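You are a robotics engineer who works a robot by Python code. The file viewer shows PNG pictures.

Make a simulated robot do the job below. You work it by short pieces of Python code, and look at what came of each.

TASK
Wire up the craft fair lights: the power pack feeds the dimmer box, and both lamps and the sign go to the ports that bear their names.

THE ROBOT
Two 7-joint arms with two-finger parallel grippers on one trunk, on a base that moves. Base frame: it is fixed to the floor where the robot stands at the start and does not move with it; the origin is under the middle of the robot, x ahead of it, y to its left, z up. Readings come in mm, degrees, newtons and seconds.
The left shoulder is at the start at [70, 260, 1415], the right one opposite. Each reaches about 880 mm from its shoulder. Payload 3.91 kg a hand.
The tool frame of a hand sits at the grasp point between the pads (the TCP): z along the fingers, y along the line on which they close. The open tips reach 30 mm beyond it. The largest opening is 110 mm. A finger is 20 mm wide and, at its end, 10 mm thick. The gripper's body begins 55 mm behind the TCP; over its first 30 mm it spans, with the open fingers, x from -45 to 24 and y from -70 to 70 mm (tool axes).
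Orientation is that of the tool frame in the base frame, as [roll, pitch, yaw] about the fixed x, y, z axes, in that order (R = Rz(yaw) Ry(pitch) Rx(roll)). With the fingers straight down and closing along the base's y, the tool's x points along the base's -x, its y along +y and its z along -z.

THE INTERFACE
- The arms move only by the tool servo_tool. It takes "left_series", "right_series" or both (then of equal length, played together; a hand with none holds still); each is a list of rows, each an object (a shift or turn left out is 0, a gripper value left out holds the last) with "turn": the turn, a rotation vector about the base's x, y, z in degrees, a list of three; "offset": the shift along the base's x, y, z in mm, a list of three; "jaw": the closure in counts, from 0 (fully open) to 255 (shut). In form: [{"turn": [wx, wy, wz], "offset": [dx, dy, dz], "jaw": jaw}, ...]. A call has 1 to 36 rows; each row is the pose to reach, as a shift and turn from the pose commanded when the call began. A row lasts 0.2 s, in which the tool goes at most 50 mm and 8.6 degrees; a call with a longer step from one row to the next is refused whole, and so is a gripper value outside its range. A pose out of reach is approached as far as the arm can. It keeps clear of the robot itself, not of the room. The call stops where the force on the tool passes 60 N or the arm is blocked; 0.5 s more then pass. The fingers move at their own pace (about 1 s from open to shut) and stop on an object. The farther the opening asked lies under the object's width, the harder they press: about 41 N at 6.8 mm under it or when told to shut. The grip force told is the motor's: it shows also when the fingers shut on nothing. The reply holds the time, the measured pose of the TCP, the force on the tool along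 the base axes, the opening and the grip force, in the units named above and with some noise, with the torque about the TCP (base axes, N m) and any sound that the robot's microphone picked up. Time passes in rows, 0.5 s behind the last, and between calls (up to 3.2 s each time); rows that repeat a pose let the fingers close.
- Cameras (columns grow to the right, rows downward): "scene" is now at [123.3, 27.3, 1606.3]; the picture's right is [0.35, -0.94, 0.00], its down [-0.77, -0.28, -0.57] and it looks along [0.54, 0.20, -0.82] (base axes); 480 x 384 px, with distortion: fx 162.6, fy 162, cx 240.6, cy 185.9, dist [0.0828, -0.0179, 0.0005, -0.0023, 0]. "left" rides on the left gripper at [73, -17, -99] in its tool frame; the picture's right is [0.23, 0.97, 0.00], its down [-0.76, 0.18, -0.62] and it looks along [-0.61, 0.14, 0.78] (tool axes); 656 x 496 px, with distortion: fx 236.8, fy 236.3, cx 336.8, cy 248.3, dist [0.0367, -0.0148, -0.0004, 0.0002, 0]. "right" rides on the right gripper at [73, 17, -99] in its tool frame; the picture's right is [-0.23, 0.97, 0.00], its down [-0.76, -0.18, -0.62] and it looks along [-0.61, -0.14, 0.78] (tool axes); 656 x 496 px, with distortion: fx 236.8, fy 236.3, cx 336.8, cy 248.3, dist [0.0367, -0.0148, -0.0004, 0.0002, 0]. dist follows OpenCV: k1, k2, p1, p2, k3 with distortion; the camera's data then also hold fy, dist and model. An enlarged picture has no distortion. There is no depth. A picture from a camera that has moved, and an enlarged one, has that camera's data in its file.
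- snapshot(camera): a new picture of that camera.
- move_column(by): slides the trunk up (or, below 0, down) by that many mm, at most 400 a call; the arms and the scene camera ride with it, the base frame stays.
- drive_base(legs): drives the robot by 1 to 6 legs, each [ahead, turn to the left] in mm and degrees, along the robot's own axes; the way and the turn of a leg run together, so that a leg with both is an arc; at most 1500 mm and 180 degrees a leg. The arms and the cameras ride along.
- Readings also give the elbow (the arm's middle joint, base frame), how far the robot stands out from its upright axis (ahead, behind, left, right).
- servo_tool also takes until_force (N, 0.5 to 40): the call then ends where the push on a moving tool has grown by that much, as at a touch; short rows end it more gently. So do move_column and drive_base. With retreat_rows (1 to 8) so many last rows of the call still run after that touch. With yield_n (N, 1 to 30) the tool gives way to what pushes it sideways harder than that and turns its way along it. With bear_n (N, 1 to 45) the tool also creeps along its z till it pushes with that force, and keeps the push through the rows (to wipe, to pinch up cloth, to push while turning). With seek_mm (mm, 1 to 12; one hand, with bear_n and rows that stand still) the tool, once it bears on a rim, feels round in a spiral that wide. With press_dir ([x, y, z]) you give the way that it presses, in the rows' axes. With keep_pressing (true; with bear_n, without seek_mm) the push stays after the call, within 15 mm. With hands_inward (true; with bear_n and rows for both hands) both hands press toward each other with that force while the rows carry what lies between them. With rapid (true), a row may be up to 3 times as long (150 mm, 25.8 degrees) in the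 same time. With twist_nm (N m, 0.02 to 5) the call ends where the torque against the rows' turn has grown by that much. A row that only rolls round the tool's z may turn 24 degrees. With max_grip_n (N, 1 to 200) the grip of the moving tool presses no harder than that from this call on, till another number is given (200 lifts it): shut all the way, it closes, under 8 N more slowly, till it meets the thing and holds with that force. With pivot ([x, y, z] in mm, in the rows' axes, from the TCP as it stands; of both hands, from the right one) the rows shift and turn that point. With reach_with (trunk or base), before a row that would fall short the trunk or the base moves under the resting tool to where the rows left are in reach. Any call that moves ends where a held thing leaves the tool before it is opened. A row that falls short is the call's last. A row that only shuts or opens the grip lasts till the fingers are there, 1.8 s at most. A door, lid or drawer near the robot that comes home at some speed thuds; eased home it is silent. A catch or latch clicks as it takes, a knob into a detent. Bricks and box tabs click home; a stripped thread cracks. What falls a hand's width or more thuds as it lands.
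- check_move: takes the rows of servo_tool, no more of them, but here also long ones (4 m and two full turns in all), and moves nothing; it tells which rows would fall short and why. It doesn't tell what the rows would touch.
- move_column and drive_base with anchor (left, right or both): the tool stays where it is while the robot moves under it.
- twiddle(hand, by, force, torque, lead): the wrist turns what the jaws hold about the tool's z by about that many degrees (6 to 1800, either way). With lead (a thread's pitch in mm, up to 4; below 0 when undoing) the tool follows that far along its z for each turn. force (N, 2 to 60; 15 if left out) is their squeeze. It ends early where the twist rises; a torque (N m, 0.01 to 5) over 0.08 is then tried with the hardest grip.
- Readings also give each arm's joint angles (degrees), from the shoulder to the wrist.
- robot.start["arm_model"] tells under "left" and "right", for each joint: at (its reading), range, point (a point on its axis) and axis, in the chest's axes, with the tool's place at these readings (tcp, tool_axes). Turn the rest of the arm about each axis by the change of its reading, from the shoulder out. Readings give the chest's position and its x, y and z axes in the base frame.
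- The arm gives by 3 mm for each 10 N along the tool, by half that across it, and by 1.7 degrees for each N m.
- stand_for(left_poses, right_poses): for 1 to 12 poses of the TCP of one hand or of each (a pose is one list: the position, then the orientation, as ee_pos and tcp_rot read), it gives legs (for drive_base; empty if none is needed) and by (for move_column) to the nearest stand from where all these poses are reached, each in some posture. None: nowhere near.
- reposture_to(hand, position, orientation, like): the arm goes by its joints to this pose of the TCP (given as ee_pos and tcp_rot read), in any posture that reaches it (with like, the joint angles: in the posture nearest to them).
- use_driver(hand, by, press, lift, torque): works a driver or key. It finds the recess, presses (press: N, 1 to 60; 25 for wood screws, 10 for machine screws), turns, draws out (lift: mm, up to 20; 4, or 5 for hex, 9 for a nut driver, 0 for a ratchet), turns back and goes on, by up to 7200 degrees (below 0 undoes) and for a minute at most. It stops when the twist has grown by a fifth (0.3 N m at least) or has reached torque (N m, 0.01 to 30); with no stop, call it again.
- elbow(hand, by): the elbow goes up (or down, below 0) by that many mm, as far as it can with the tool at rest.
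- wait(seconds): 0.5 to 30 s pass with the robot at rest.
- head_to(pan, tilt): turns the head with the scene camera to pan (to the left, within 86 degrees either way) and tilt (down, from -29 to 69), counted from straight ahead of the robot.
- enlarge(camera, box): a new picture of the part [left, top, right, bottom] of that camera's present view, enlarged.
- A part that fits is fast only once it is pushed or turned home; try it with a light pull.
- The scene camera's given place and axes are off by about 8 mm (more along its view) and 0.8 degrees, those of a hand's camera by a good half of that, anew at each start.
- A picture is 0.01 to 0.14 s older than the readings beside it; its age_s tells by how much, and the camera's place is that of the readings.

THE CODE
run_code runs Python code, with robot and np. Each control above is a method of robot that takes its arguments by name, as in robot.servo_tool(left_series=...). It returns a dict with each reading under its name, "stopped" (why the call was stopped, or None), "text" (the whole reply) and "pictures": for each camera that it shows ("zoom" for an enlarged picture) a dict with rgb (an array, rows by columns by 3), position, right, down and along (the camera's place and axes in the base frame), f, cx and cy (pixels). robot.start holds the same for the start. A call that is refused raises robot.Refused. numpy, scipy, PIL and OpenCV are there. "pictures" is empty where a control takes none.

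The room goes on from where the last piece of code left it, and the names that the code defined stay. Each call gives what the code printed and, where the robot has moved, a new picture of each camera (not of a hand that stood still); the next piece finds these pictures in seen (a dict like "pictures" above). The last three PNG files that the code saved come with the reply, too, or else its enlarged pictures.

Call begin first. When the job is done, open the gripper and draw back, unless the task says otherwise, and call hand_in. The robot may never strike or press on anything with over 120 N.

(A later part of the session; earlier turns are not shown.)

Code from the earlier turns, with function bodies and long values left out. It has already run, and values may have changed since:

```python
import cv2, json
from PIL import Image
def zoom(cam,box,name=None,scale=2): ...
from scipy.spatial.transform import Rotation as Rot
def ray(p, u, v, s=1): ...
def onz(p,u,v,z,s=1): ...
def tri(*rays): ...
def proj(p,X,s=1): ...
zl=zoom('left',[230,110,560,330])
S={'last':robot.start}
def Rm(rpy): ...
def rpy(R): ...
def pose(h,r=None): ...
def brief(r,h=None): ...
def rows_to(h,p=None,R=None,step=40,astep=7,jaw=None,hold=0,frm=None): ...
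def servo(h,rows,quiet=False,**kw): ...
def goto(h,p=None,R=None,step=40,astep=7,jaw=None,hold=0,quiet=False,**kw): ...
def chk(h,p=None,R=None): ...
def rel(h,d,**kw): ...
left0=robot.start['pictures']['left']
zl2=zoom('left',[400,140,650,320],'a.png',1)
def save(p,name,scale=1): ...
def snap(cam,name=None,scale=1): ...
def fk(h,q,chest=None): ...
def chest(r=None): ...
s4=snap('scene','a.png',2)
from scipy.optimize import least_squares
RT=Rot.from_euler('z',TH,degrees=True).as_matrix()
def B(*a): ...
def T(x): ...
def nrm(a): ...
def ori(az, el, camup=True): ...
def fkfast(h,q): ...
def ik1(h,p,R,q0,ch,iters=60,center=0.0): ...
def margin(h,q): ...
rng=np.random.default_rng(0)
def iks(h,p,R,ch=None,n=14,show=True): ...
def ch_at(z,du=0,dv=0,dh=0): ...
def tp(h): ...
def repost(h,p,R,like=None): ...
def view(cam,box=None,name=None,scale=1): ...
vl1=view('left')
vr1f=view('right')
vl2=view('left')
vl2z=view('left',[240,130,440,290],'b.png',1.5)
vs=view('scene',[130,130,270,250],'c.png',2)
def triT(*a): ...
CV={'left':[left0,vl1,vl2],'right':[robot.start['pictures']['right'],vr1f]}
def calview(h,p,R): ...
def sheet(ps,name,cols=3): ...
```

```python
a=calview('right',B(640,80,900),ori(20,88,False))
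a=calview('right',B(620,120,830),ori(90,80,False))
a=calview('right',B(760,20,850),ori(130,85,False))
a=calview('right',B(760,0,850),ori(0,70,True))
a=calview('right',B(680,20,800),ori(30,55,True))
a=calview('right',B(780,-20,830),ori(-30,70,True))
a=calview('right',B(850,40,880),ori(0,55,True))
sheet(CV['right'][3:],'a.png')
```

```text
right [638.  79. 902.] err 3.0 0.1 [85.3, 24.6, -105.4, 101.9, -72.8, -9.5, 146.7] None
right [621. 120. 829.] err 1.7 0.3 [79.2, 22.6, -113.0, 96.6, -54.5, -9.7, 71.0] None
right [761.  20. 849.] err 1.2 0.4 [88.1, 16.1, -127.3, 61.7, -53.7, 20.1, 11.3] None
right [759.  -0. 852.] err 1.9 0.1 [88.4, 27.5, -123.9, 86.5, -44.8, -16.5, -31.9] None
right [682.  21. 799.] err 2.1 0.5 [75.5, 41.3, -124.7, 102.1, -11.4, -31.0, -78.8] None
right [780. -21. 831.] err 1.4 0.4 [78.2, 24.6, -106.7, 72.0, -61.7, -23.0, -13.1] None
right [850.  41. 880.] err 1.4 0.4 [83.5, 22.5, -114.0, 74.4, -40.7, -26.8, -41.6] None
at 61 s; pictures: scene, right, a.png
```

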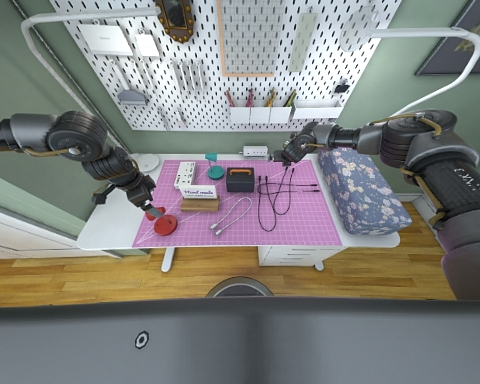

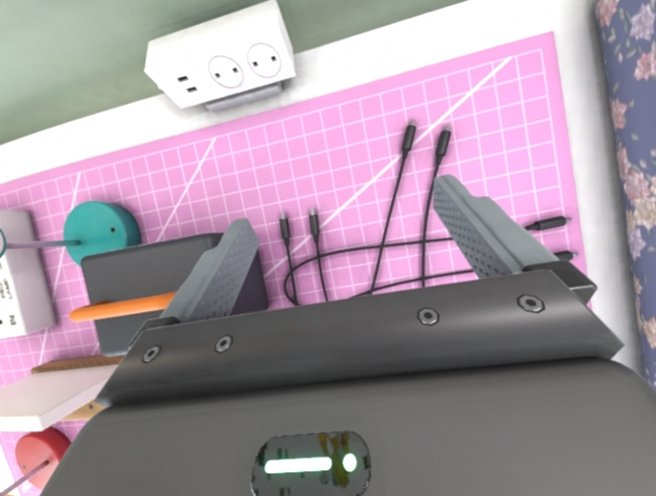

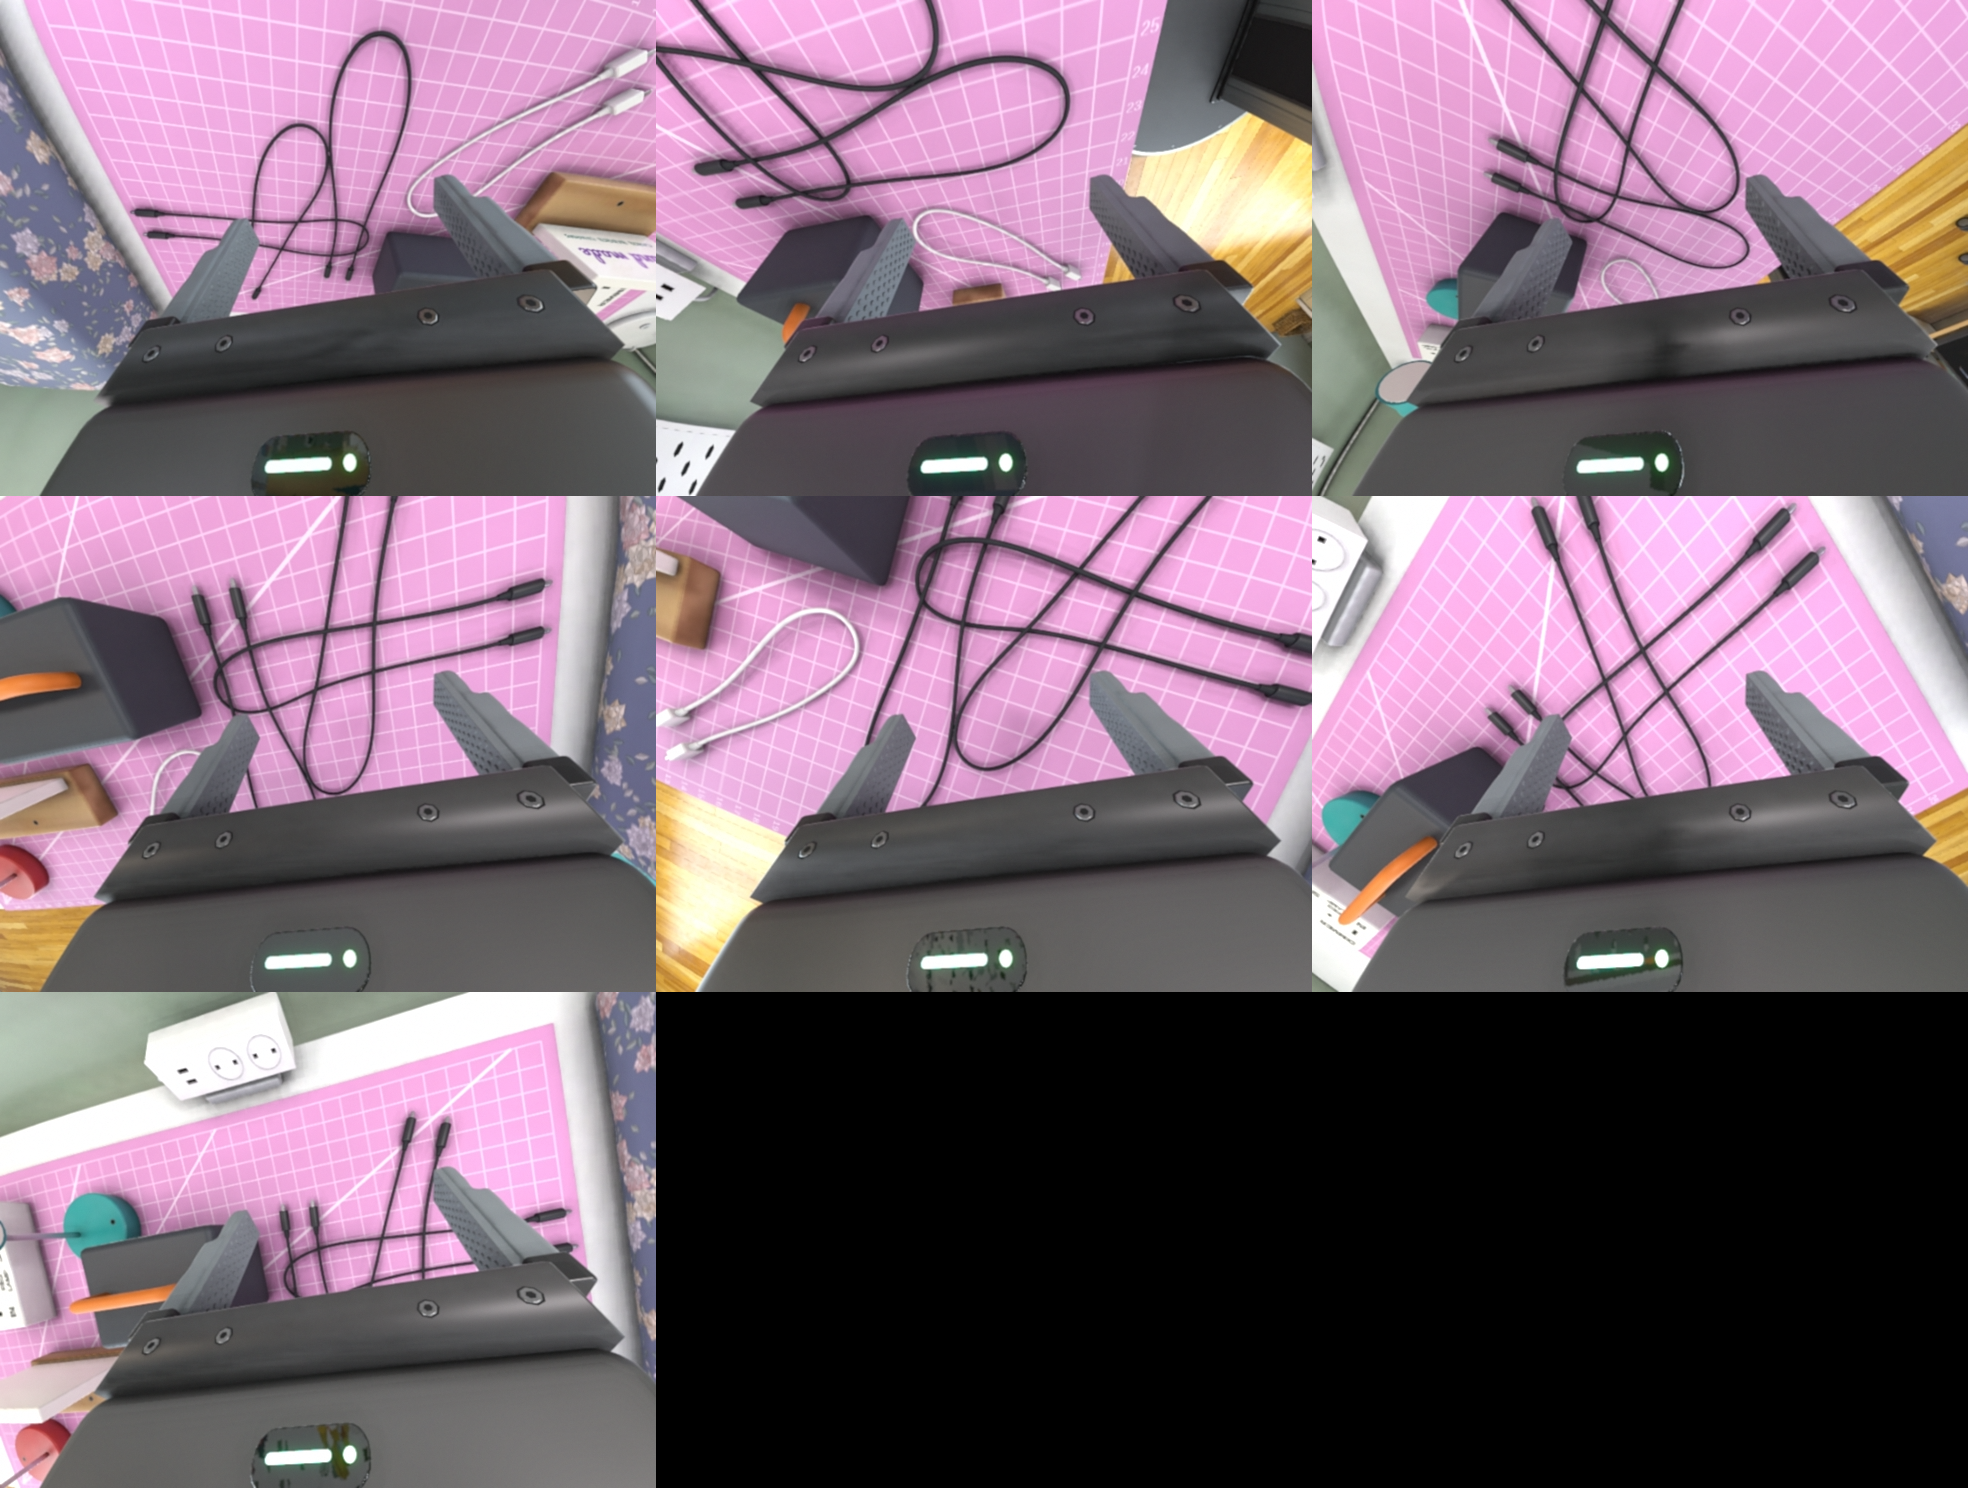

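```python
from scipy import ndimage as ndi
def ridge_pts(rgb,sig=1.2,thr=0.8):
    f=rgb.astype(float);g=f[...,1]
    sm=ndi.gaussian_filter(f,(2,2,0))
    pink=(sm[...,0]>sm[...,1]+18)&(sm[...,2]>sm[...,1]+8)&(sm[...,0]>120)&(sm[...,2]>110)
    dark=ndi.minimum_filter(f[...,0],7)<110
    pink=ndi.binary_erosion(pink,iterations=2)&~dark
    gx=ndi.gaussian_filter(g,sig,order=(0,1));gy=ndi.gaussian_filter(g,sig,order=(1,0))
    gxx=ndi.gaussian_filter(g,sig,order=(0,2));gyy=ndi.gaussian_filter(g,sig,order=(2,0));gxy=ndi.gaussian_filter(g,sig,order=(1,1))
    tr=(gxx+gyy)/2;d=np.sqrt(((gxx-gyy)/2)**2+gxy**2);l1=tr-d;l2=tr+d
    ang=0.5*np.arctan2(2*gxy,gxx-gyy)+np.pi/2;nx,ny=np.cos(ang),np.sin(ang)
    t=-(gx*nx+gy*ny)/np.minimum(l1,-1e-6)
    ok=pink&(l1<-thr)&(np.abs(l2)<0.3*np.abs(l1))&(np.abs(t*nx)<0.5)&(np.abs(t*ny)<0.5)
    ys,xs=np.nonzero(ok)
    return np.c_[xs+(t*nx)[ok],ys+(t*ny)[ok]],np.c_[-ny[ok],nx[ok]]
def camdirs(p,uv):
    fy=p.get('fy',p['f'])
    if 'dist' in p:
        K=np.array([[p['f'],0,p['cx']],[0,fy,p['cy']],[0,0,1.]])
        xy=cv2.undistortPoints(uv[:,None,:].astype(float),K,np.array(p['dist']))[:,0]
    else: xy=np.c_[(uv[:,0]-p['cx'])/p['f'],(uv[:,1]-p['cy'])/fy]
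    return np.c_[xy,np.ones(len(xy))]
def camR(p): return Rot.from_matrix(np.array([p['right'],p['down'],p['along']]).T).as_matrix()
def toplane(p,d,z,c=np.zeros(6)):
    R=camR(p);o=np.array(p['position'])+R@c[:3];R=R@Rot.from_rotvec(c[3:],degrees=True).as_matrix()
    D=d@R.T;s=(z-o[2])/D[:,2];return (o+D*s[:,None])@RT,s
DATA=[]
for h in CV:
    for p in CV[h]:
        uv,tg=ridge_pts(p['rgb'])
        d=camdirs(p,uv);d2=camdirs(p,uv+tg)
        X,s=toplane(p,d,685);X2,_=toplane(p,d2,685)
        tt=X2-X;a=np.degrees(np.arctan2(tt[:,1],tt[:,0]))%180
        ins=(X[:,0]>535)&(X[:,0]<1000)&(X[:,1]>-160)&(X[:,1]<700)&(s>0)&(s<450)
        isu=(np.abs(a-90)<8)&ins;isv=((a<8)|(a>172))&ins
        DATA.append(dict(h=h,p=p,d=d[isu|isv],isu=isu[isu|isv]))
        res=[]
        for sel,k in ((isu,0),(isv,1)):
            sp=np.arange(20,32,0.02);z=np.exp(2j*np.pi*X[sel,k][None]/sp[:,None]).mean(1);i=np.abs(z).argmax()
            res+=[sel.sum(),round(sp[i],2),round(abs(z[i]),2)]
        print(h,res)
```

```text
left [np.int64(1087), np.float64(25.16), np.float64(0.92), np.int64(857), np.float64(25.3), np.float64(0.99)]
left [np.int64(1443), np.float64(25.6), np.float64(0.97), np.int64(1201), np.float64(25.38), np.float64(0.98)]
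left [np.int64(1608), np.float64(25.64), np.float64(0.98), np.int64(1510), np.float64(25.3), np.float64(0.97)]
left [np.int64(1587), np.float64(25.56), np.float64(0.99), np.int64(1529), np.float64(25.3), np.float64(0.98)]
left [np.int64(1504), np.float64(25.48), np.float64(0.98), np.int64(1546), np.float64(25.56), np.float64(0.98)]
left [np.int64(3020), np.float64(25.22), np.float64(0.92), np.int64(3313), np.float64(25.24), np.float64(0.97)]
left [np.int64(3227), np.float64(25.16), np.float64(0.97), np.int64(3365), np.float64(25.34), np.float64(0.98)]
left [np.int64(1581), np.float64(25.68), np.float64(0.98), np.int64(1519), np.float64(25.36), np.float64(0.97)]
left [np.int64(2604), np.float64(25.62), np.float64(0.87), np.int64(2737), np.float64(25.44), np.float64(0.98)]
right [np.int64(383), np.float64(25.72), np.float64(0.99), np.int64(453), np.float64(25.72), np.float64(0.98)]
right [np.int64(2400), np.float64(25.88), np.float64(0.98), np.int64(2491), np.float64(25.86), np.float64(0.97)]
right [np.int64(1620), np.float64(25.92), np.float64(0.98), np.int64(1702), np.float64(25.82), np.float64(0.98)]
right [np.int64(2634), np.float64(25.88), np.float64(0.97), np.int64(3001), np.float64(25.92), np.float64(0.98)]
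right [np.int64(2548), np.float64(26.28), np.float64(0.99), np.int64(2176), np.float64(26.02), np.float64(0.96)]
right [np.int64(3772), np.float64(26.34), np.float64(0.97), np.int64(3313), np.float64(26.06), np.float64(0.97)]
right [np.int64(2902), np.float64(26.14), np.float64(0.94), np.int64(2968), np.float64(26.14), np.float64(0.97)]
right [np.int64(3364), np.float64(26.52), np.float64(0.94), np.int64(3517), np.float64(26.54), np.float64(0.98)]
right [np.int64(3212), np.float64(26.46), np.float64(0.96), np.int64(3121), np.float64(26.26), np.float64(0.97)]
right [np.int64(1834), np.float64(26.06), np.float64(0.93), np.int64(1628), np.float64(26.06), np.float64(0.98)]
at 61 s; pictures: none, as the robot has not moved
```

```python
def resid(x,D,ret=False):
    z,u0,v0,su,sv,th=x[:6];out=[]
    c={'left':x[6:12],'right':x[12:18]}
    ct,st=np.cos(np.radians(th)),np.sin(np.radians(th))
    for e in D:
        X,s=toplane(e['p'],e['d'],z,c[e['h']])
        a=X[:,0]-750;b=X[:,1]-250
        U=ct*a+st*b;Vv=-st*a+ct*b
        g=np.where(e['isu'],(U-u0)/su,(Vv-v0)/sv)
        r=(g-np.round(g))*25.4
        out.append(r)
    return out if ret else np.concatenate(out)
DS=[dict(e,d=e['d'][::5],isu=e['isu'][::5]) for e in DATA]
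# phase init from the left views
Xs=[toplane(e['p'],e['d'],685)[0] for e in DS]
for e,X in zip(DS,Xs):
    print(e['h'],[round(float(np.angle(np.exp(2j*np.pi*(X[sel,k]-c0)/25.4).mean())/2/np.pi*25.4),1) for sel,k,c0 in((e['isu'],0,750),(~e['isu'],1,250))],end=' ')
print()
L=[e for e in DS if e['h']=='left'];Rr=[e for e in DS if e['h']=='right']
XL=np.vstack([toplane(e['p'],e['d'],685)[0] for e in L]);iu=np.concatenate([e['isu'] for e in L])
u0=np.angle(np.exp(2j*np.pi*(XL[iu,0]-750)/25.4).mean())/2/np.pi*25.4;v0=np.angle(np.exp(2j*np.pi*(XL[~iu,1]-250)/25.4).mean())/2/np.pi*25.4
x0=np.r_[685,u0,v0,25.4,25.4,0,np.zeros(12)]
sol=least_squares(lambda x:np.r_[resid(x,L),x[12:]],x0,loss='cauchy',f_scale=3)
sol=least_squares(lambda x:np.r_[resid(x,L),x[12:]],sol.x,loss='cauchy',f_scale=0.5)
print(sol.x,np.median(abs(sol.fun)))
xl=sol.x.copy();best=None
for k in range(12):
    c0=np.r_[rng.normal(0,4,3),np.zeros(3)]
    s=least_squares(lambda c:resid(np.r_[xl[:12],c],Rr),c0,loss='cauchy',f_scale=3)
    if best is None or s.cost<best.cost:best=s
print(best.x,np.median(abs(best.fun)))
sol=least_squares(lambda x:resid(x,DS),np.r_[xl[:12],best.x],loss='cauchy',f_scale=0.5)
print(sol.x,np.median(abs(sol.fun)))
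print([round(float(np.median(abs(r))),2) for r in resid(sol.x,DS,True)])
```

```text
left [-9.0, 10.1] left [-9.8, 1.1] left [12.1, 1.2] left [-12.6, 1.0] left [5.9, 1.8] left [5.4, 9.1] left [6.1, 6.8] left [12.5, 1.3] left [-6.9, 8.5] right [-12.4, -10.4] right [8.2, 10.7] right [8.7, -12.1] right [9.0, 10.3] right [11.0, 9.8] right [7.2, 8.7] right [-11.9, 11.8] right [-11.3, 11.1] right [11.3, 8.9] right [-11.5, 9.9] 
[692.03   9.83   9.85  25.28  25.19  -0.13   1.16  -2.93  -7.55  -0.08   0.01  -0.25   0.     0.     0.     0.     0.     0.  ] 0.36226031777130635
[-3.04  0.91  3.19 -0.32  0.27  0.07] 0.9064561641715372
[692.86   9.98   9.23  25.35  25.31  -0.19   1.28  -1.61  -9.59  -0.04  -0.01  -0.2   -1.68   1.47   2.05  -0.25   0.16   0.07] 0.5057359168955802
[0.44, 1.2, 0.42, 0.7, 0.32, 0.27, 0.31, 0.75, 0.56, 1.16, 0.27, 1.19, 0.88, 0.6, 0.52, 0.5, 0.33, 1.16, 0.29]
at 61 s; pictures: none, as the robot has not moved
```

```python
xg=sol.x.copy()
def pnp(e,x):
    def f(c):
        xx=x.copy();xx[6:12]=c;xx[12:18]=c
        return resid(xx,[e])
    c0=x[6:12] if e['h']=='left' else x[12:18]
    s=least_squares(f,c0,loss='cauchy',f_scale=2);s=least_squares(f,s.x,loss='cauchy',f_scale=0.3)
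    return s.x,np.median(abs(s.fun))
xg[3:5]=25.4
for e in DS:
    c,m=pnp(e,xg);print(e['h'],c,round(m,3),'cam z',e['p']['position'][2])
```

```text
left [  1.25   1.2  -11.33   0.22   0.03  -0.18] 0.199 cam z 1107.3
left [  4.05  -4.18 -11.    -0.38  -0.06  -0.22] 0.131 cam z 1060.1
left [  2.07  -3.15 -10.47  -0.23   0.13  -0.31] 0.167 cam z 1051.4
left [  1.25  -3.67 -11.13  -0.24  -0.08  -0.24] 0.216 cam z 1039.9
left [  1.32  -2.03 -11.17  -0.31  -0.11  -0.2 ] 0.223 cam z 983.9
left [  1.68  -0.88 -11.28  -0.09  -0.07  -0.24] 0.174 cam z 1020.0
left [  1.65  -1.81 -10.13  -0.09  -0.08  -0.16] 0.179 cam z 949.7
left [  0.74  -1.32 -10.73  -0.24  -0.11  -0.3 ] 0.19 cam z 914.2
left [  1.19  -1.66 -10.61   0.06  -0.02  -0.27] 0.194 cam z 996.7
right [-3.62  1.91  1.22 -0.05  0.35  0.06] 0.231 cam z 1067.1
right [-2.11  0.92  0.86 -0.35  0.13  0.13] 0.148 cam z 1019.2
right [-2.96 -1.85 -0.27 -0.48  0.18  0.19] 0.13 cam z 1044.8
right [-1.49  2.19  0.01 -0.08  0.16  0.04] 0.154 cam z 995.8
right [-2.57  1.11  0.46 -0.39  0.21  0.16] 0.145 cam z 912.8
right [-1.74  0.19  1.63 -0.39  0.18 -0.05] 0.143 cam z 941.0
right [ 0.35  1.71  0.83 -0.25  0.1   0.01] 0.172 cam z 968.0
right [-0.65  1.58  1.78 -0.27  0.08  0.18] 0.144 cam z 922.7
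right [-1.63 -0.57  1.99 -0.29 -0.   -0.04] 0.139 cam z 949.0
right [ 0.33  1.57  0.63 -0.21 -0.01  0.04] 0.174 cam z 1003.7
at 61 s; pictures: none, as the robot has not moved
```

```python
CAL={'left':np.array([1.6,-2.0,-10.8,-0.15,-0.04,-0.24]),'right':np.array([-1.6,0.9,0.9,-0.28,0.14,0.07]),'scene':np.zeros(6)}
ZT=xg[0];GRID=xg[:6].copy()
def fix(p,c=None):
    c=CAL[p['cam']] if c is None else c
    R=camR(p);o=np.array(p['position'])+R@c[:3];R=R@Rot.from_rotvec(c[3:],degrees=True).as_matrix()
    q=dict(p);q.update(position=o,right=R[:,0],down=R[:,1],along=R[:,2],raw=p);return q
def gridfit(p,c0=None,maxd=450,verbose=True):
    c0=CAL[p['cam']] if c0 is None else c0
    uv,tg=ridge_pts(p['rgb']);d=camdirs(p,uv);d2=camdirs(p,uv+tg)
    X,s=toplane(p,d,ZT,c0);X2,_=toplane(p,d2,ZT,c0);tt=X2-X;a=np.degrees(np.arctan2(tt[:,1],tt[:,0]))%180
    ins=(X[:,0]>535)&(X[:,0]<1000)&(X[:,1]>-160)&(X[:,1]<700)&(s>0)&(s<maxd)
    isu=(np.abs(a-90)<8)&ins;isv=((a<8)|(a>172))&ins
    e=dict(h='left',p=p,d=d[isu|isv][::2],isu=isu[isu|isv][::2])
    def f(c,w):
        return np.r_[resid(np.r_[GRID,c,c],[e]),w*(c-c0)*np.array([1,1,1,8,8,8])]
    s=least_squares(f,c0,args=(0.3,),loss='cauchy',f_scale=2);s=least_squares(f,s.x,args=(0.2,),loss='cauchy',f_scale=0.3)
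    if verbose: print('gridfit',p['cam'],s.x-c0,'n',e['isu'].sum(),(~e['isu']).sum(),'med',np.median(abs(s.fun)).round(2))
    return s.x
for h in CV:
    for p in CV[h]: p['cam']=h
r=goto('right',B(760,20,930),ori(20,55,True),quiet=True)
r=robot.drive_base(legs=[[70,0]]);S['last']=r;print(r['stopped'],r['robot x, y, heading'],T(r['chest position']),r['stands out'],tp('left'),tp('right'))
chk('right',B(930,150,900),ori(30,65,True))
iks('right',B(930,150,900),ori(30,65,True));
```

```text
None [169.1, 285.4, 9.8] [ 213.67  251.21 1274.8 ] [658.0, 284.0, 609.0, 559.0] [647.5  562.41 958.1 ] [828.15  18.27 932.5 ]
every row is in reach
  margin 29 [ 76.  10. -88.  51. -55. -13. -86.] elbow [ 650.  -47. 1184.] wrist [ 860.  110. 1072.]
  margin 4 [ 46. -19.   5.  57.  36. -78. 120.] elbow [ 562.  112. 1047.] wrist [ 860.  110. 1072.]
at 64 s; pictures: scene, right, left
```

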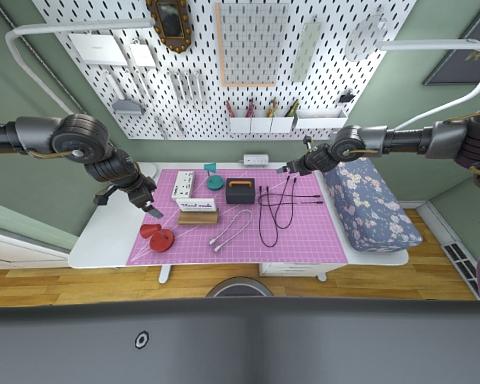

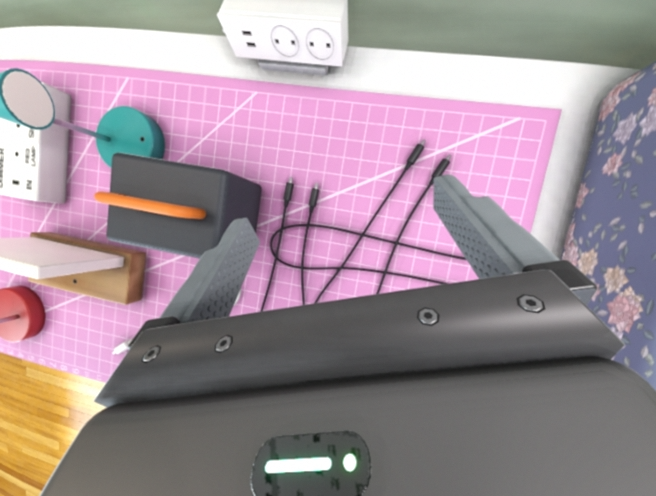

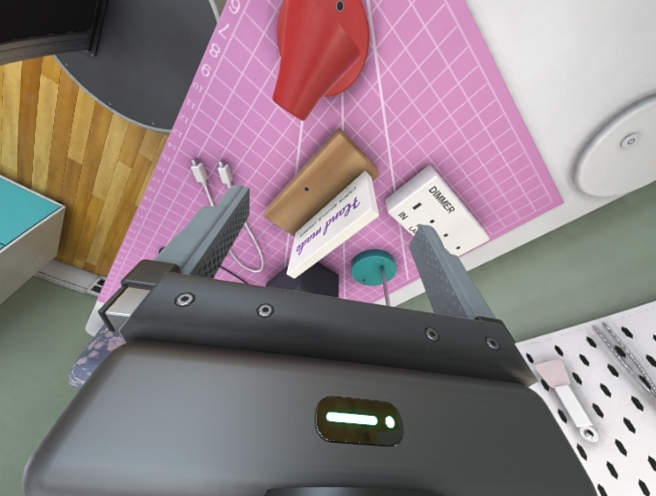

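```python
s5=view('scene',None,'a.png',2)
print('bin front-left bottom',triT(ray(s4,466,291,2),ray(s5,461,265,2)))
print('bin front-left top',triT(ray(s4,464,268,2),ray(s5,458,236,2)))
print('bin 3 right bottom',triT(ray(s4,565,291,2),ray(s5,581,265,2)))
print('strip front right bottom',triT(ray(s4,529,342,2),ray(s5,537,329,2)))
print('pegboard bottom right',triT(ray(s4,643,301,2),ray(s5,665,280,2)))
vr=view('right');c=gridfit(vr);vr=fix(vr,c)
print('table back edge',T(onz(vr,500,55,ZT-1)),T(onz(vr,150,38,ZT-1)))
```

```text
bin front-left bottom (array([1003.9,  299.7,  973.7]), array([1.9, 1.9]))
bin front-left top (array([1032.8,  304.1, 1029.9]), array([2.3, 2.3]))
bin 3 right bottom (array([1017.5,   10.2,  961.8]), array([0.1, 0.1]))
strip front right bottom (array([985.4,  93.4, 770.6]), array([0.7, 0.7]))
pegboard bottom right (array([1169.5, -321.1,  784.7]), array([5.4, 5.4]))
gridfit right [ 1.88 -2.09  0.36 -0.   -0.18  0.02] n 970 935 med 0.23
table back edge [1087.75 -127.6   691.86] [1076.56  384.15  691.86]
at 64 s; pictures: a.png
```

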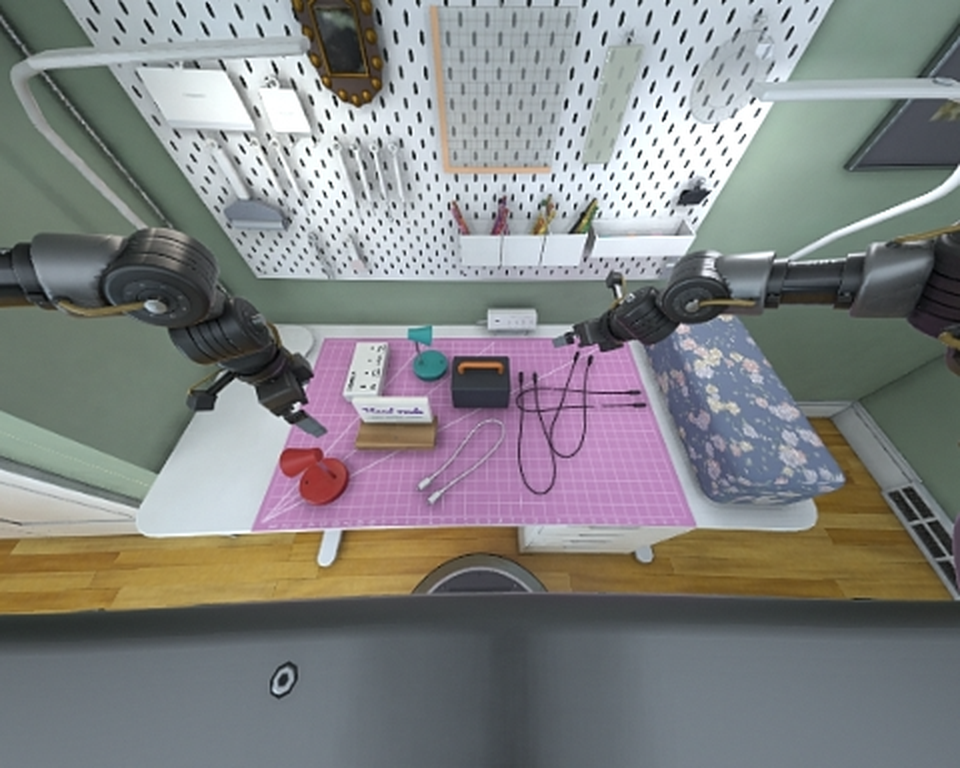

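```python
r=goto('right',B(915,110,850),ori(20,62,True),step=25,until_force=8)
vb=view('right');cb=gridfit(vb)
vbz=view('right',[100,130,330,300],'a.png',1.5)
```

```text
right pos [883.5, 267.7, 846.9] rot [-179.6, -27.8, 29.8] F [0.0, 0.2, -0.8] T [0.0, 0.0, 0.0] open 110.0 gf 0.1
    j [79.8, 14.2, -115.3, 61.5, -36.7, -9.9, -60.7] elb [651.9, 38.9, 1194.7]
    ["right joints allow a turn about the tool's z of: [360.0, -130.0]"]
gridfit right [ 1.64 -0.29  0.15  0.12 -0.16  0.02] n 932 905 med 0.15
at 70 s; pictures: scene, right, a.png
```

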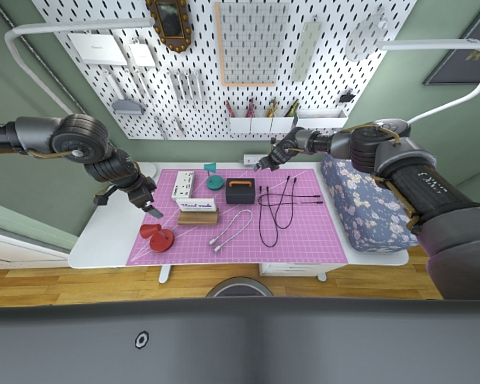

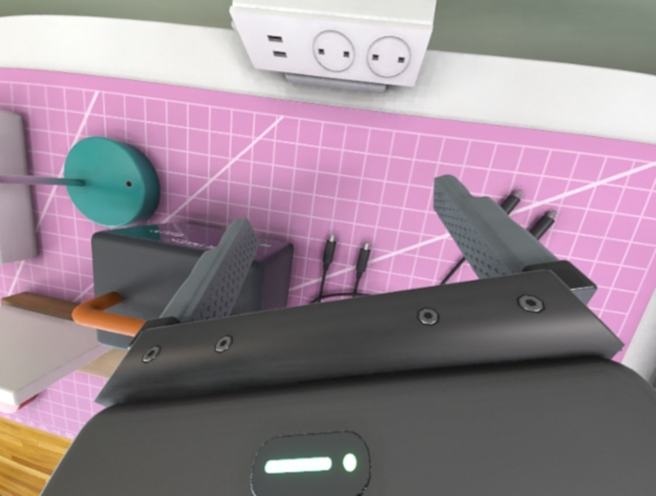

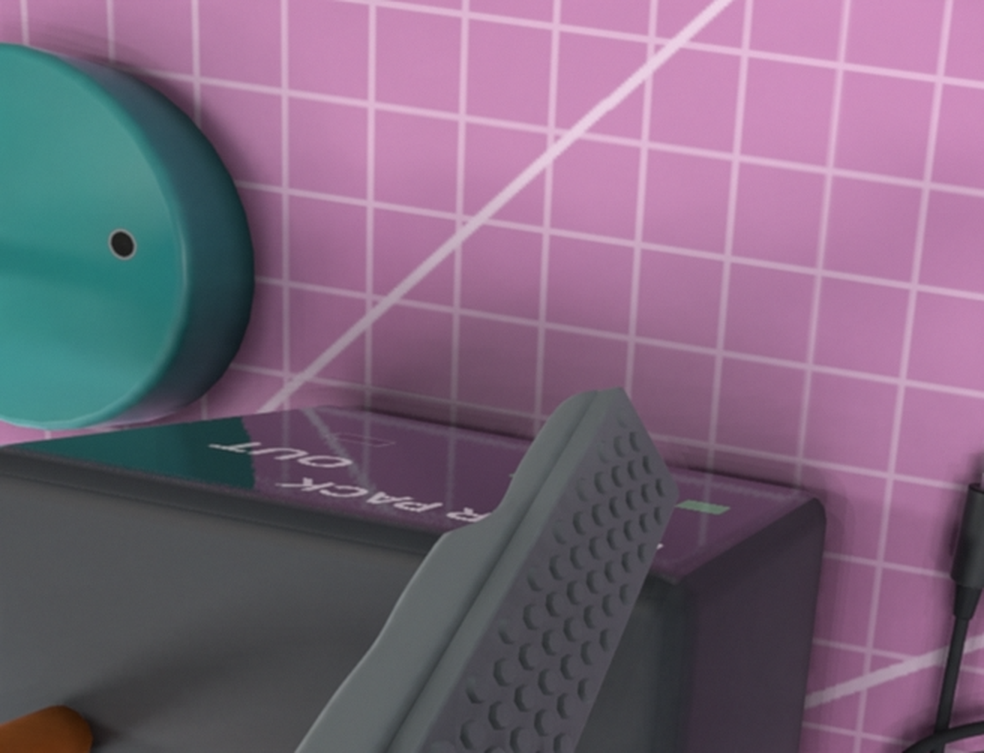

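```python
def gview(cam,boxes=(),names=('a.png','b.png','c.png'),scale=1.5,grid=True,maxd=450):
    p=view(cam)
    c=gridfit(p,maxd=maxd) if grid else CAL[cam]
    out=[fix(p,c)]
    for b,n in zip(boxes,names):
        out.append(fix(view(cam,b,n,scale),c))
    return out
vb=fix(vb,cb);vbz=fix(vbz,cb)
r=goto('right',B(925,210,880),ori(10,66,True),step=25,until_force=8)
vb2,vb2z=gview('right',[[130,130,400,300]])
```

```text
right pos [873.1, 367.4, 881.4] rot [179.7, -24.3, 20.4] F [0.2, -1.0, -0.2] T [0.02, 0.01, 0.01] open 110.0 gf 0.1
    j [81.0, -2.9, -110.7, 45.4, -51.1, -8.9, -49.2] elb [639.6, 151.6, 1205.0]
    ["right joints allow a turn about the tool's z of: [360.0, -150.0]"]
gridfit right [ 1.32 -0.5   0.03  0.07 -0.13 -0.  ] n 974 872 med 0.21
at 75 s; pictures: scene, right, a.png
```

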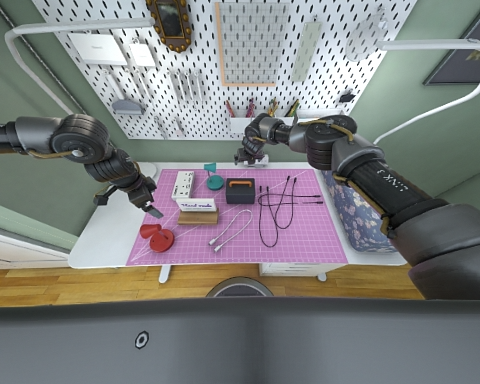

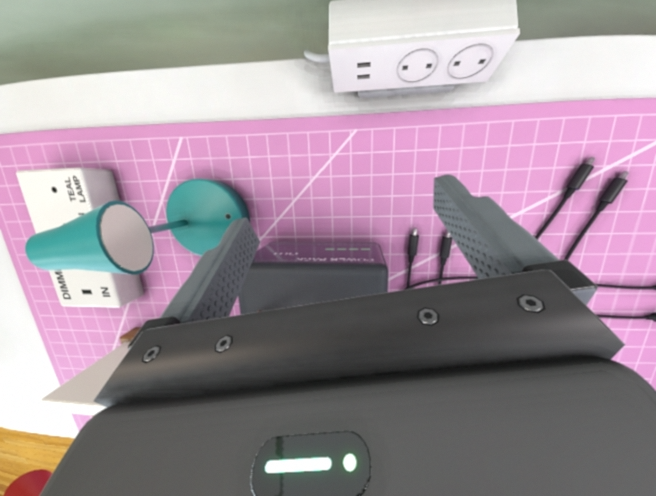

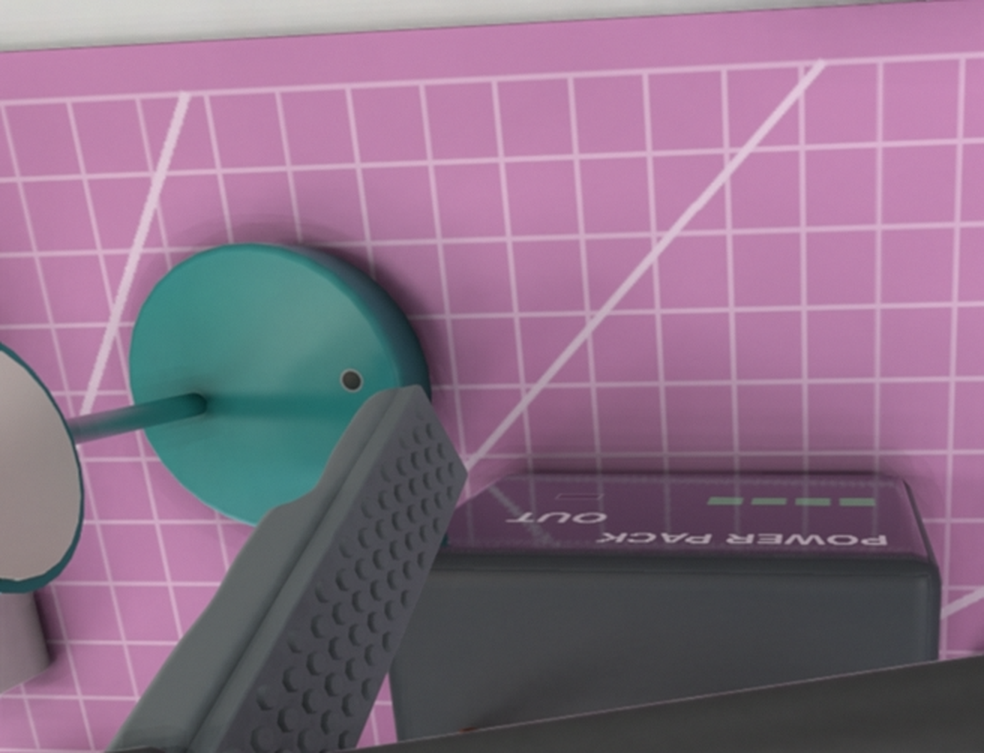

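```python
GL=[fix(p,gridfit(p,verbose=False)) for p in CV['left']]
GR=[fix(p,gridfit(p,verbose=False)) for p in CV['right']]
c2=gridfit(CV['left'][2],verbose=False);vl2zf=fix(vl2z,c2)
zl['cam']='left';zlf=fix(zl,gridfit(CV['left'][0],verbose=False))
print('teal port',triT(ray(vbz,122,244,1.5),ray(vb2z,351,380,1.5),ray(vl2zf,535,456,1.5)))
print('teal stem',triT(ray(vb2z,198,403,1.5),ray(vl2zf,588,332,1.5)))
print('pack port',triT(ray(vbz,360,441,1.5),ray(vb2z,579,496,1.5)))
print('pack top back right',triT(ray(vbz,675,580,1.5),ray(vb2z,932,562,1.5)))
print('pack bottom back',T(onz(vb2z,510,474,ZT+3,1.5)),T(onz(vb2z,905,474,ZT+3,1.5)))
print('dimmer teal',triT(ray(GL[2],444,132),ray(vb2,54,189)),'IN',triT(ray(GL[2],349,81),ray(vb2,87,291)))
print('red port',triT(ray(GL[0],492,185),ray(GL[1],349,48)))
print('sign port',triT(ray(GL[2],211,115),ray(GL[3],317,58),ray(GL[5],194,99)))
print('teal shade wide centre',triT(ray(vb2,127,237),ray(vr,28,98)))
print('teal shade narrow centre',triT(ray(vl2zf,630,560,1.5),ray(GL[3],566,180)))
print('strip lower corners',triT(ray(vb,245,71),ray(vb2,333,92)),triT(ray(vb,414,86),ray(vb2,487,80)))
print('strip top corners',triT(ray(vb,234,5),ray(vb2,328,40)),triT(ray(vb,432,22),ray(vb2,519,25)))
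r=goto('right',B(800,60,920),ori(10,66,True),step=30)
```

```text
teal port (array([918.4, 360.7, 715.5]), array([0.5, 0.5, 0.9]))
teal stem (array([911.9, 418.4, 714.7]), array([1., 1.]))
pack port (array([881.4, 279.1, 734.4]), array([0.2, 0.2]))
pack top back right (array([879.1, 173.7, 790.8]), array([0.3, 0.3]))
pack bottom back [880.1  316.03 695.86] [878.67 172.67 695.86]
dimmer teal (array([956.3, 561.1, 733.1]), array([0.2, 0.2])) IN (array([823.6, 561.4, 732.5]), array([0.4, 0.4]))
red port (array([580.2, 638.4, 719.4]), array([0.1, 0.1]))
sign port (array([679.5, 457.5, 721.8]), array([0.3, 0.5, 0.3]))
teal shade wide centre (array([917.2, 376.7, 832. ]), array([0.7, 0.7]))
teal shade narrow centre (array([913. , 430.2, 843.8]), array([1.3, 1.3]))
strip lower corners (array([1037.2,  223. ,  734. ]), array([2.4, 2.4])) (array([1046. ,   71.7,  715. ]), array([0.3, 0.3]))
strip top corners (array([1071.4,  223.9,  753.9]), array([0.7, 0.7])) (array([1066.8,   73.1,  761. ]), array([0.2, 0.2]))
right pos [779.6, 197.1, 919.0] rot [179.5, -24.0, 20.0] F [0.1, -0.3, 0.3] T [-0.01, 0.0, 0.01] open 110.0 gf 0.1
    j [87.0, 29.4, -109.2, 99.7, -57.1, -26.5, -33.9] elb [648.6, -55.5, 1250.3]
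    ["right joints allow a turn about the tool's z of: [210.0, -150.0]"]
at 77 s; pictures: scene, right
```

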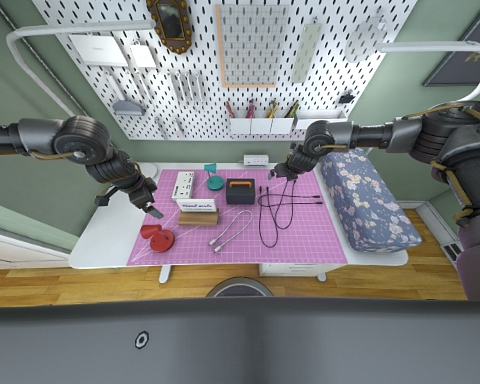

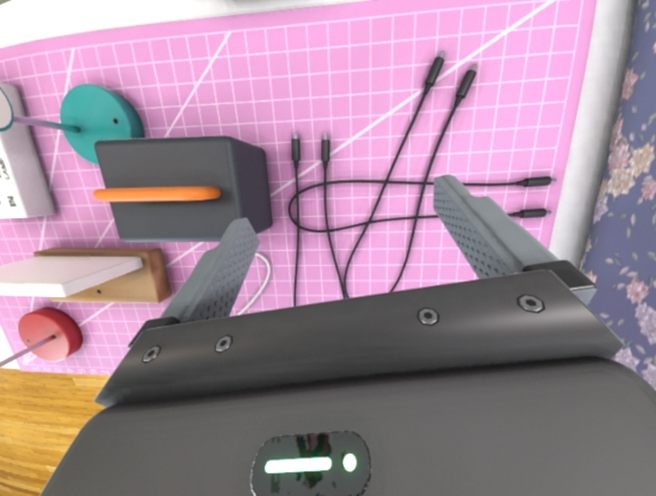

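```python
r=goto('right',B(620,170,830),ori(0,90,True),jaw=228)
chk('left',B(620,430,960),ori(-90,45,False))
r=goto('left',B(620,430,960),ori(-90,45,False))
g1,=gview('left')
```

```text
right pos [580.9, 274.0, 828.7] rot [-179.8, 0.4, 9.9] F [0.8, 0.9, 0.3] T [0.01, 0.01, 0.0] open 11.6 gf 0.1
    j [75.0, 10.9, -109.1, 103.1, -71.6, -18.9, 1.6] elb [645.6, 61.4, 1169.2]
    ["right joints allow a turn about the tool's z of: [170.0, -180.0]"]
every row is in reach
left pos [536.3, 530.4, 960.4] rot [-179.9, 45.1, 99.8] F [-0.2, -0.7, 0.7] T [0.0, 0.01, 0.01] open 110.0 gf 0.0
    j [80.4, 56.7, -106.8, 123.1, -31.9, 4.5, 59.2] elb [365.5, 887.8, 1228.8]
    ["left joints allow a turn about the tool's z of: [230.0, -110.0]"]
gridfit left [ 0.9  -2.3  -0.68 -0.14 -0.1  -0.13] n 344 377 med 0.23
at 81 s; pictures: scene, right, left
```

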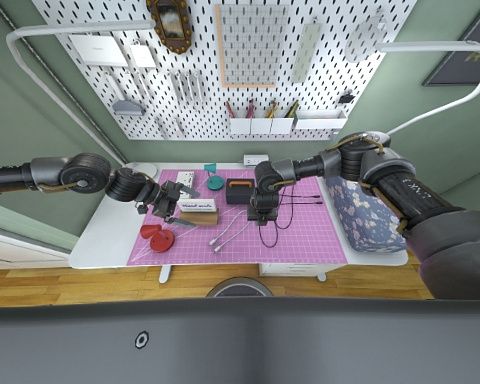

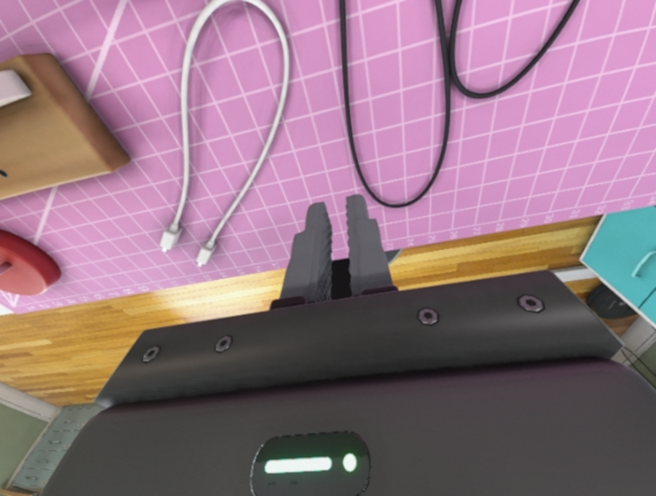

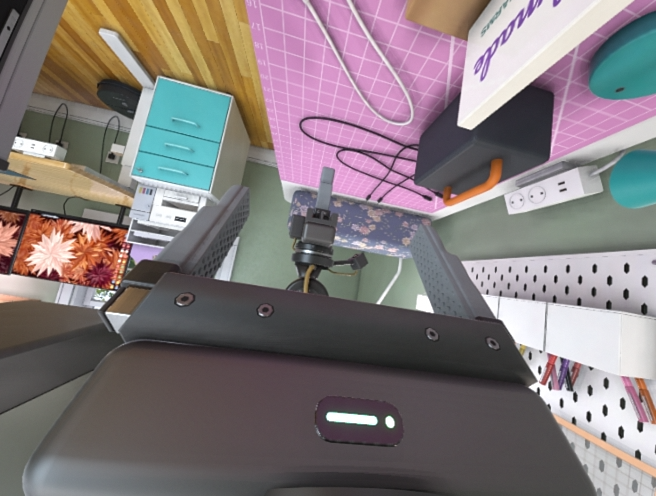

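```python
def rectify(p,O,ex,ey,xr,yr,res,name=None,tick=10,lab=50):
    xs=np.arange(xr[0],xr[1],res);ys=np.arange(yr[0],yr[1],res)
    X,Y=np.meshgrid(xs,ys);P=np.array(O)[None,None]+X[...,None]*np.array(ex)+Y[...,None]*np.array(ey)-p['position']
    c=np.stack([P@p['right'],P@p['down'],P@p['along']],-1);x=c[...,0]/c[...,2];y=c[...,1]/c[...,2]
    if 'dist' in p:
        k1,k2,p1,p2,k3=p['dist'];r2=x*x+y*y;f=1+k1*r2+k2*r2*r2
        x,y=x*f+2*p1*x*y+p2*(r2+2*x*x),y*f+p1*(r2+2*y*y)+2*p2*x*y
    u=p['f']*x+p['cx'];v=p.get('fy',p['f'])*y+p['cy']
    im=cv2.remap(p['rgb'],u.astype(np.float32),v.astype(np.float32),cv2.INTER_CUBIC).copy()
    if tick:
        ov=im.copy()
        for a in np.arange(np.ceil(xr[0]/tick)*tick,xr[1],tick):
            i=int(round((a-xr[0])/res));cv2.line(ov,(i,0),(i,im.shape[0]),(255,255,0) if a%lab==0 else (0,255,255),1)
        for a in np.arange(np.ceil(yr[0]/tick)*tick,yr[1],tick):
            i=int(round((a-yr[0])/res));cv2.line(ov,(0,i),(im.shape[1],i),(255,255,0) if a%lab==0 else (0,255,255),1)
        im=cv2.addWeighted(im,0.75,ov,0.25,0)
        for a in np.arange(np.ceil(xr[0]/lab)*lab,xr[1],lab): cv2.putText(im,'%g'%a,(int((a-xr[0])/res)+2,14),0,0.45,(255,255,0),1)
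        for a in np.arange(np.ceil(yr[0]/lab)*lab,yr[1],lab): cv2.putText(im,'%g'%a,(2,int((a-yr[0])/res)-2),0,0.45,(255,255,0),1)
    if name: Image.fromarray(im).save(name)
    return im
g1,g1z=gview('left',[[250,155,410,300]],['t.png'])
p,R=pose('right')
i1=rectify(g1z,p,R[:,0],R[:,2],(-100,130),(-230,50),0.35)
r=goto('right',None,ori(-90,90,True))
g2,g2z=gview('left',[[240,155,410,300]],['t.png'])
p,R=pose('right')
i2=rectify(g2z,p,R[:,1],R[:,2],(-130,130),(-230,50),0.35)
Image.fromarray(np.hstack([i1,i2])).save('a.png')
import os;os.remove('t.png')
```

```text
gridfit left [ 0.87 -2.29 -0.63 -0.14 -0.1  -0.12] n 338 372 med 0.23
right pos [578.3, 274.2, 829.9] rot [-179.8, -0.1, -80.2] F [0.9, -0.3, 0.6] T [-0.02, -0.01, -0.04] open 11.6 gf 0.0
    j [75.4, 10.6, -109.7, 103.7, -71.4, -19.4, 92.8] elb [648.1, 65.7, 1173.6]
    ["right joints allow a turn about the tool's z of: [80.0, -270.0]"]
gridfit left [ 1.37 -2.48 -1.33 -0.24 -0.02  0.  ] n 372 364 med 0.22
at 84 s; pictures: scene, right, a.png
```

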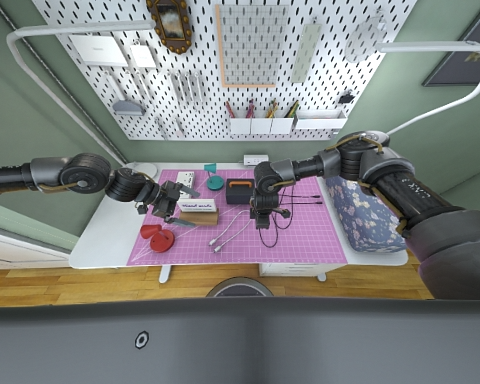

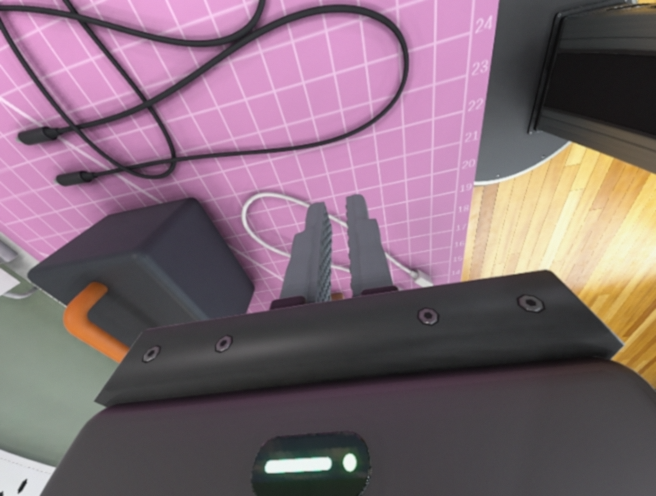

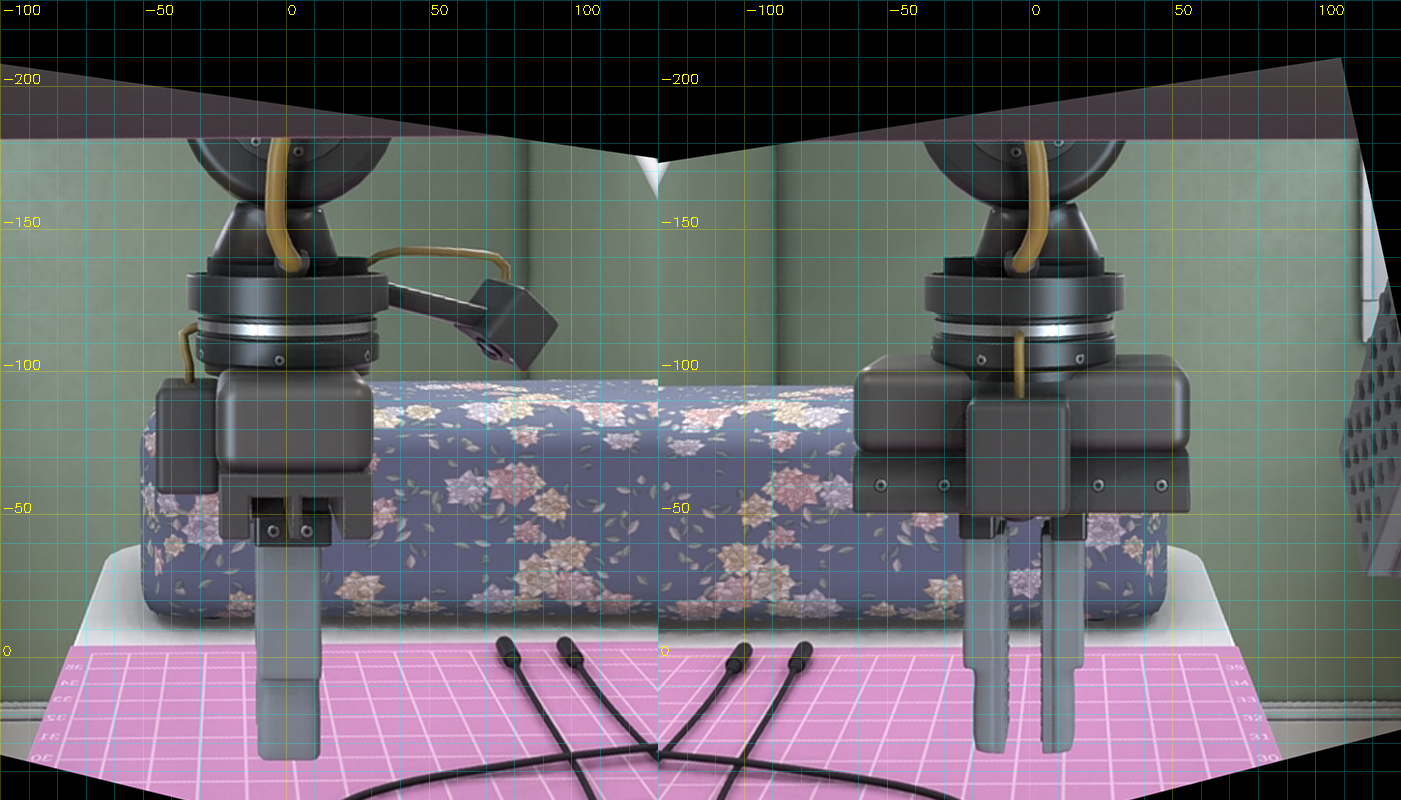

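```python
r=goto('left',B(600,620,980),ori(-70,60,False),quiet=True)
r=goto('right',B(700,40,800),ori(0,50,True),jaw=0)
q1,q1a,q1b=gview('right',[[200,20,400,170],[330,20,530,170]])
r=goto('right',B(720,-130,1000),ori(30,60,True),quiet=True)
ss=view('scene',[120,130,350,270]);cs=gridfit(ss,c0=np.zeros(6),maxd=1500)
ssf=fix(ss,cs)
def top(p,z,ur,vr,res,name=None,tick=50,lab=50):
    # picture: right = -v, down = -u
    return rectify(p,[0,0,z],-RT[:,1],-RT[:,0],(-vr[1],-vr[0]),(-ur[1],-ur[0]),res,name,tick,lab)
top(ssf,ZT+2,(470,1080),(-220,780),0.8,'c.png');
```

```text
right pos [684.5, 162.4, 799.8] rot [179.9, -39.9, 9.8] F [-0.3, 0.0, -0.1] T [0.0, 0.0, 0.01] open 109.7 gf 0.0
    j [78.2, 24.1, -139.3, 109.8, -22.4, -64.6, -24.9] elb [641.3, -30.3, 1185.9]
    ["right joints allow a turn about the tool's z of: [360.0, -160.0]"]
gridfit right [ 1.27 -1.11  0.42  0.02 -0.03  0.06] n 1643 1493 med 0.16
gridfit scene [-3.64 -5.89 -4.99  0.12  0.73  0.38] n 813 821 med 0.28
at 91 s; pictures: scene, right, left, a.png, b.png, c.png
```

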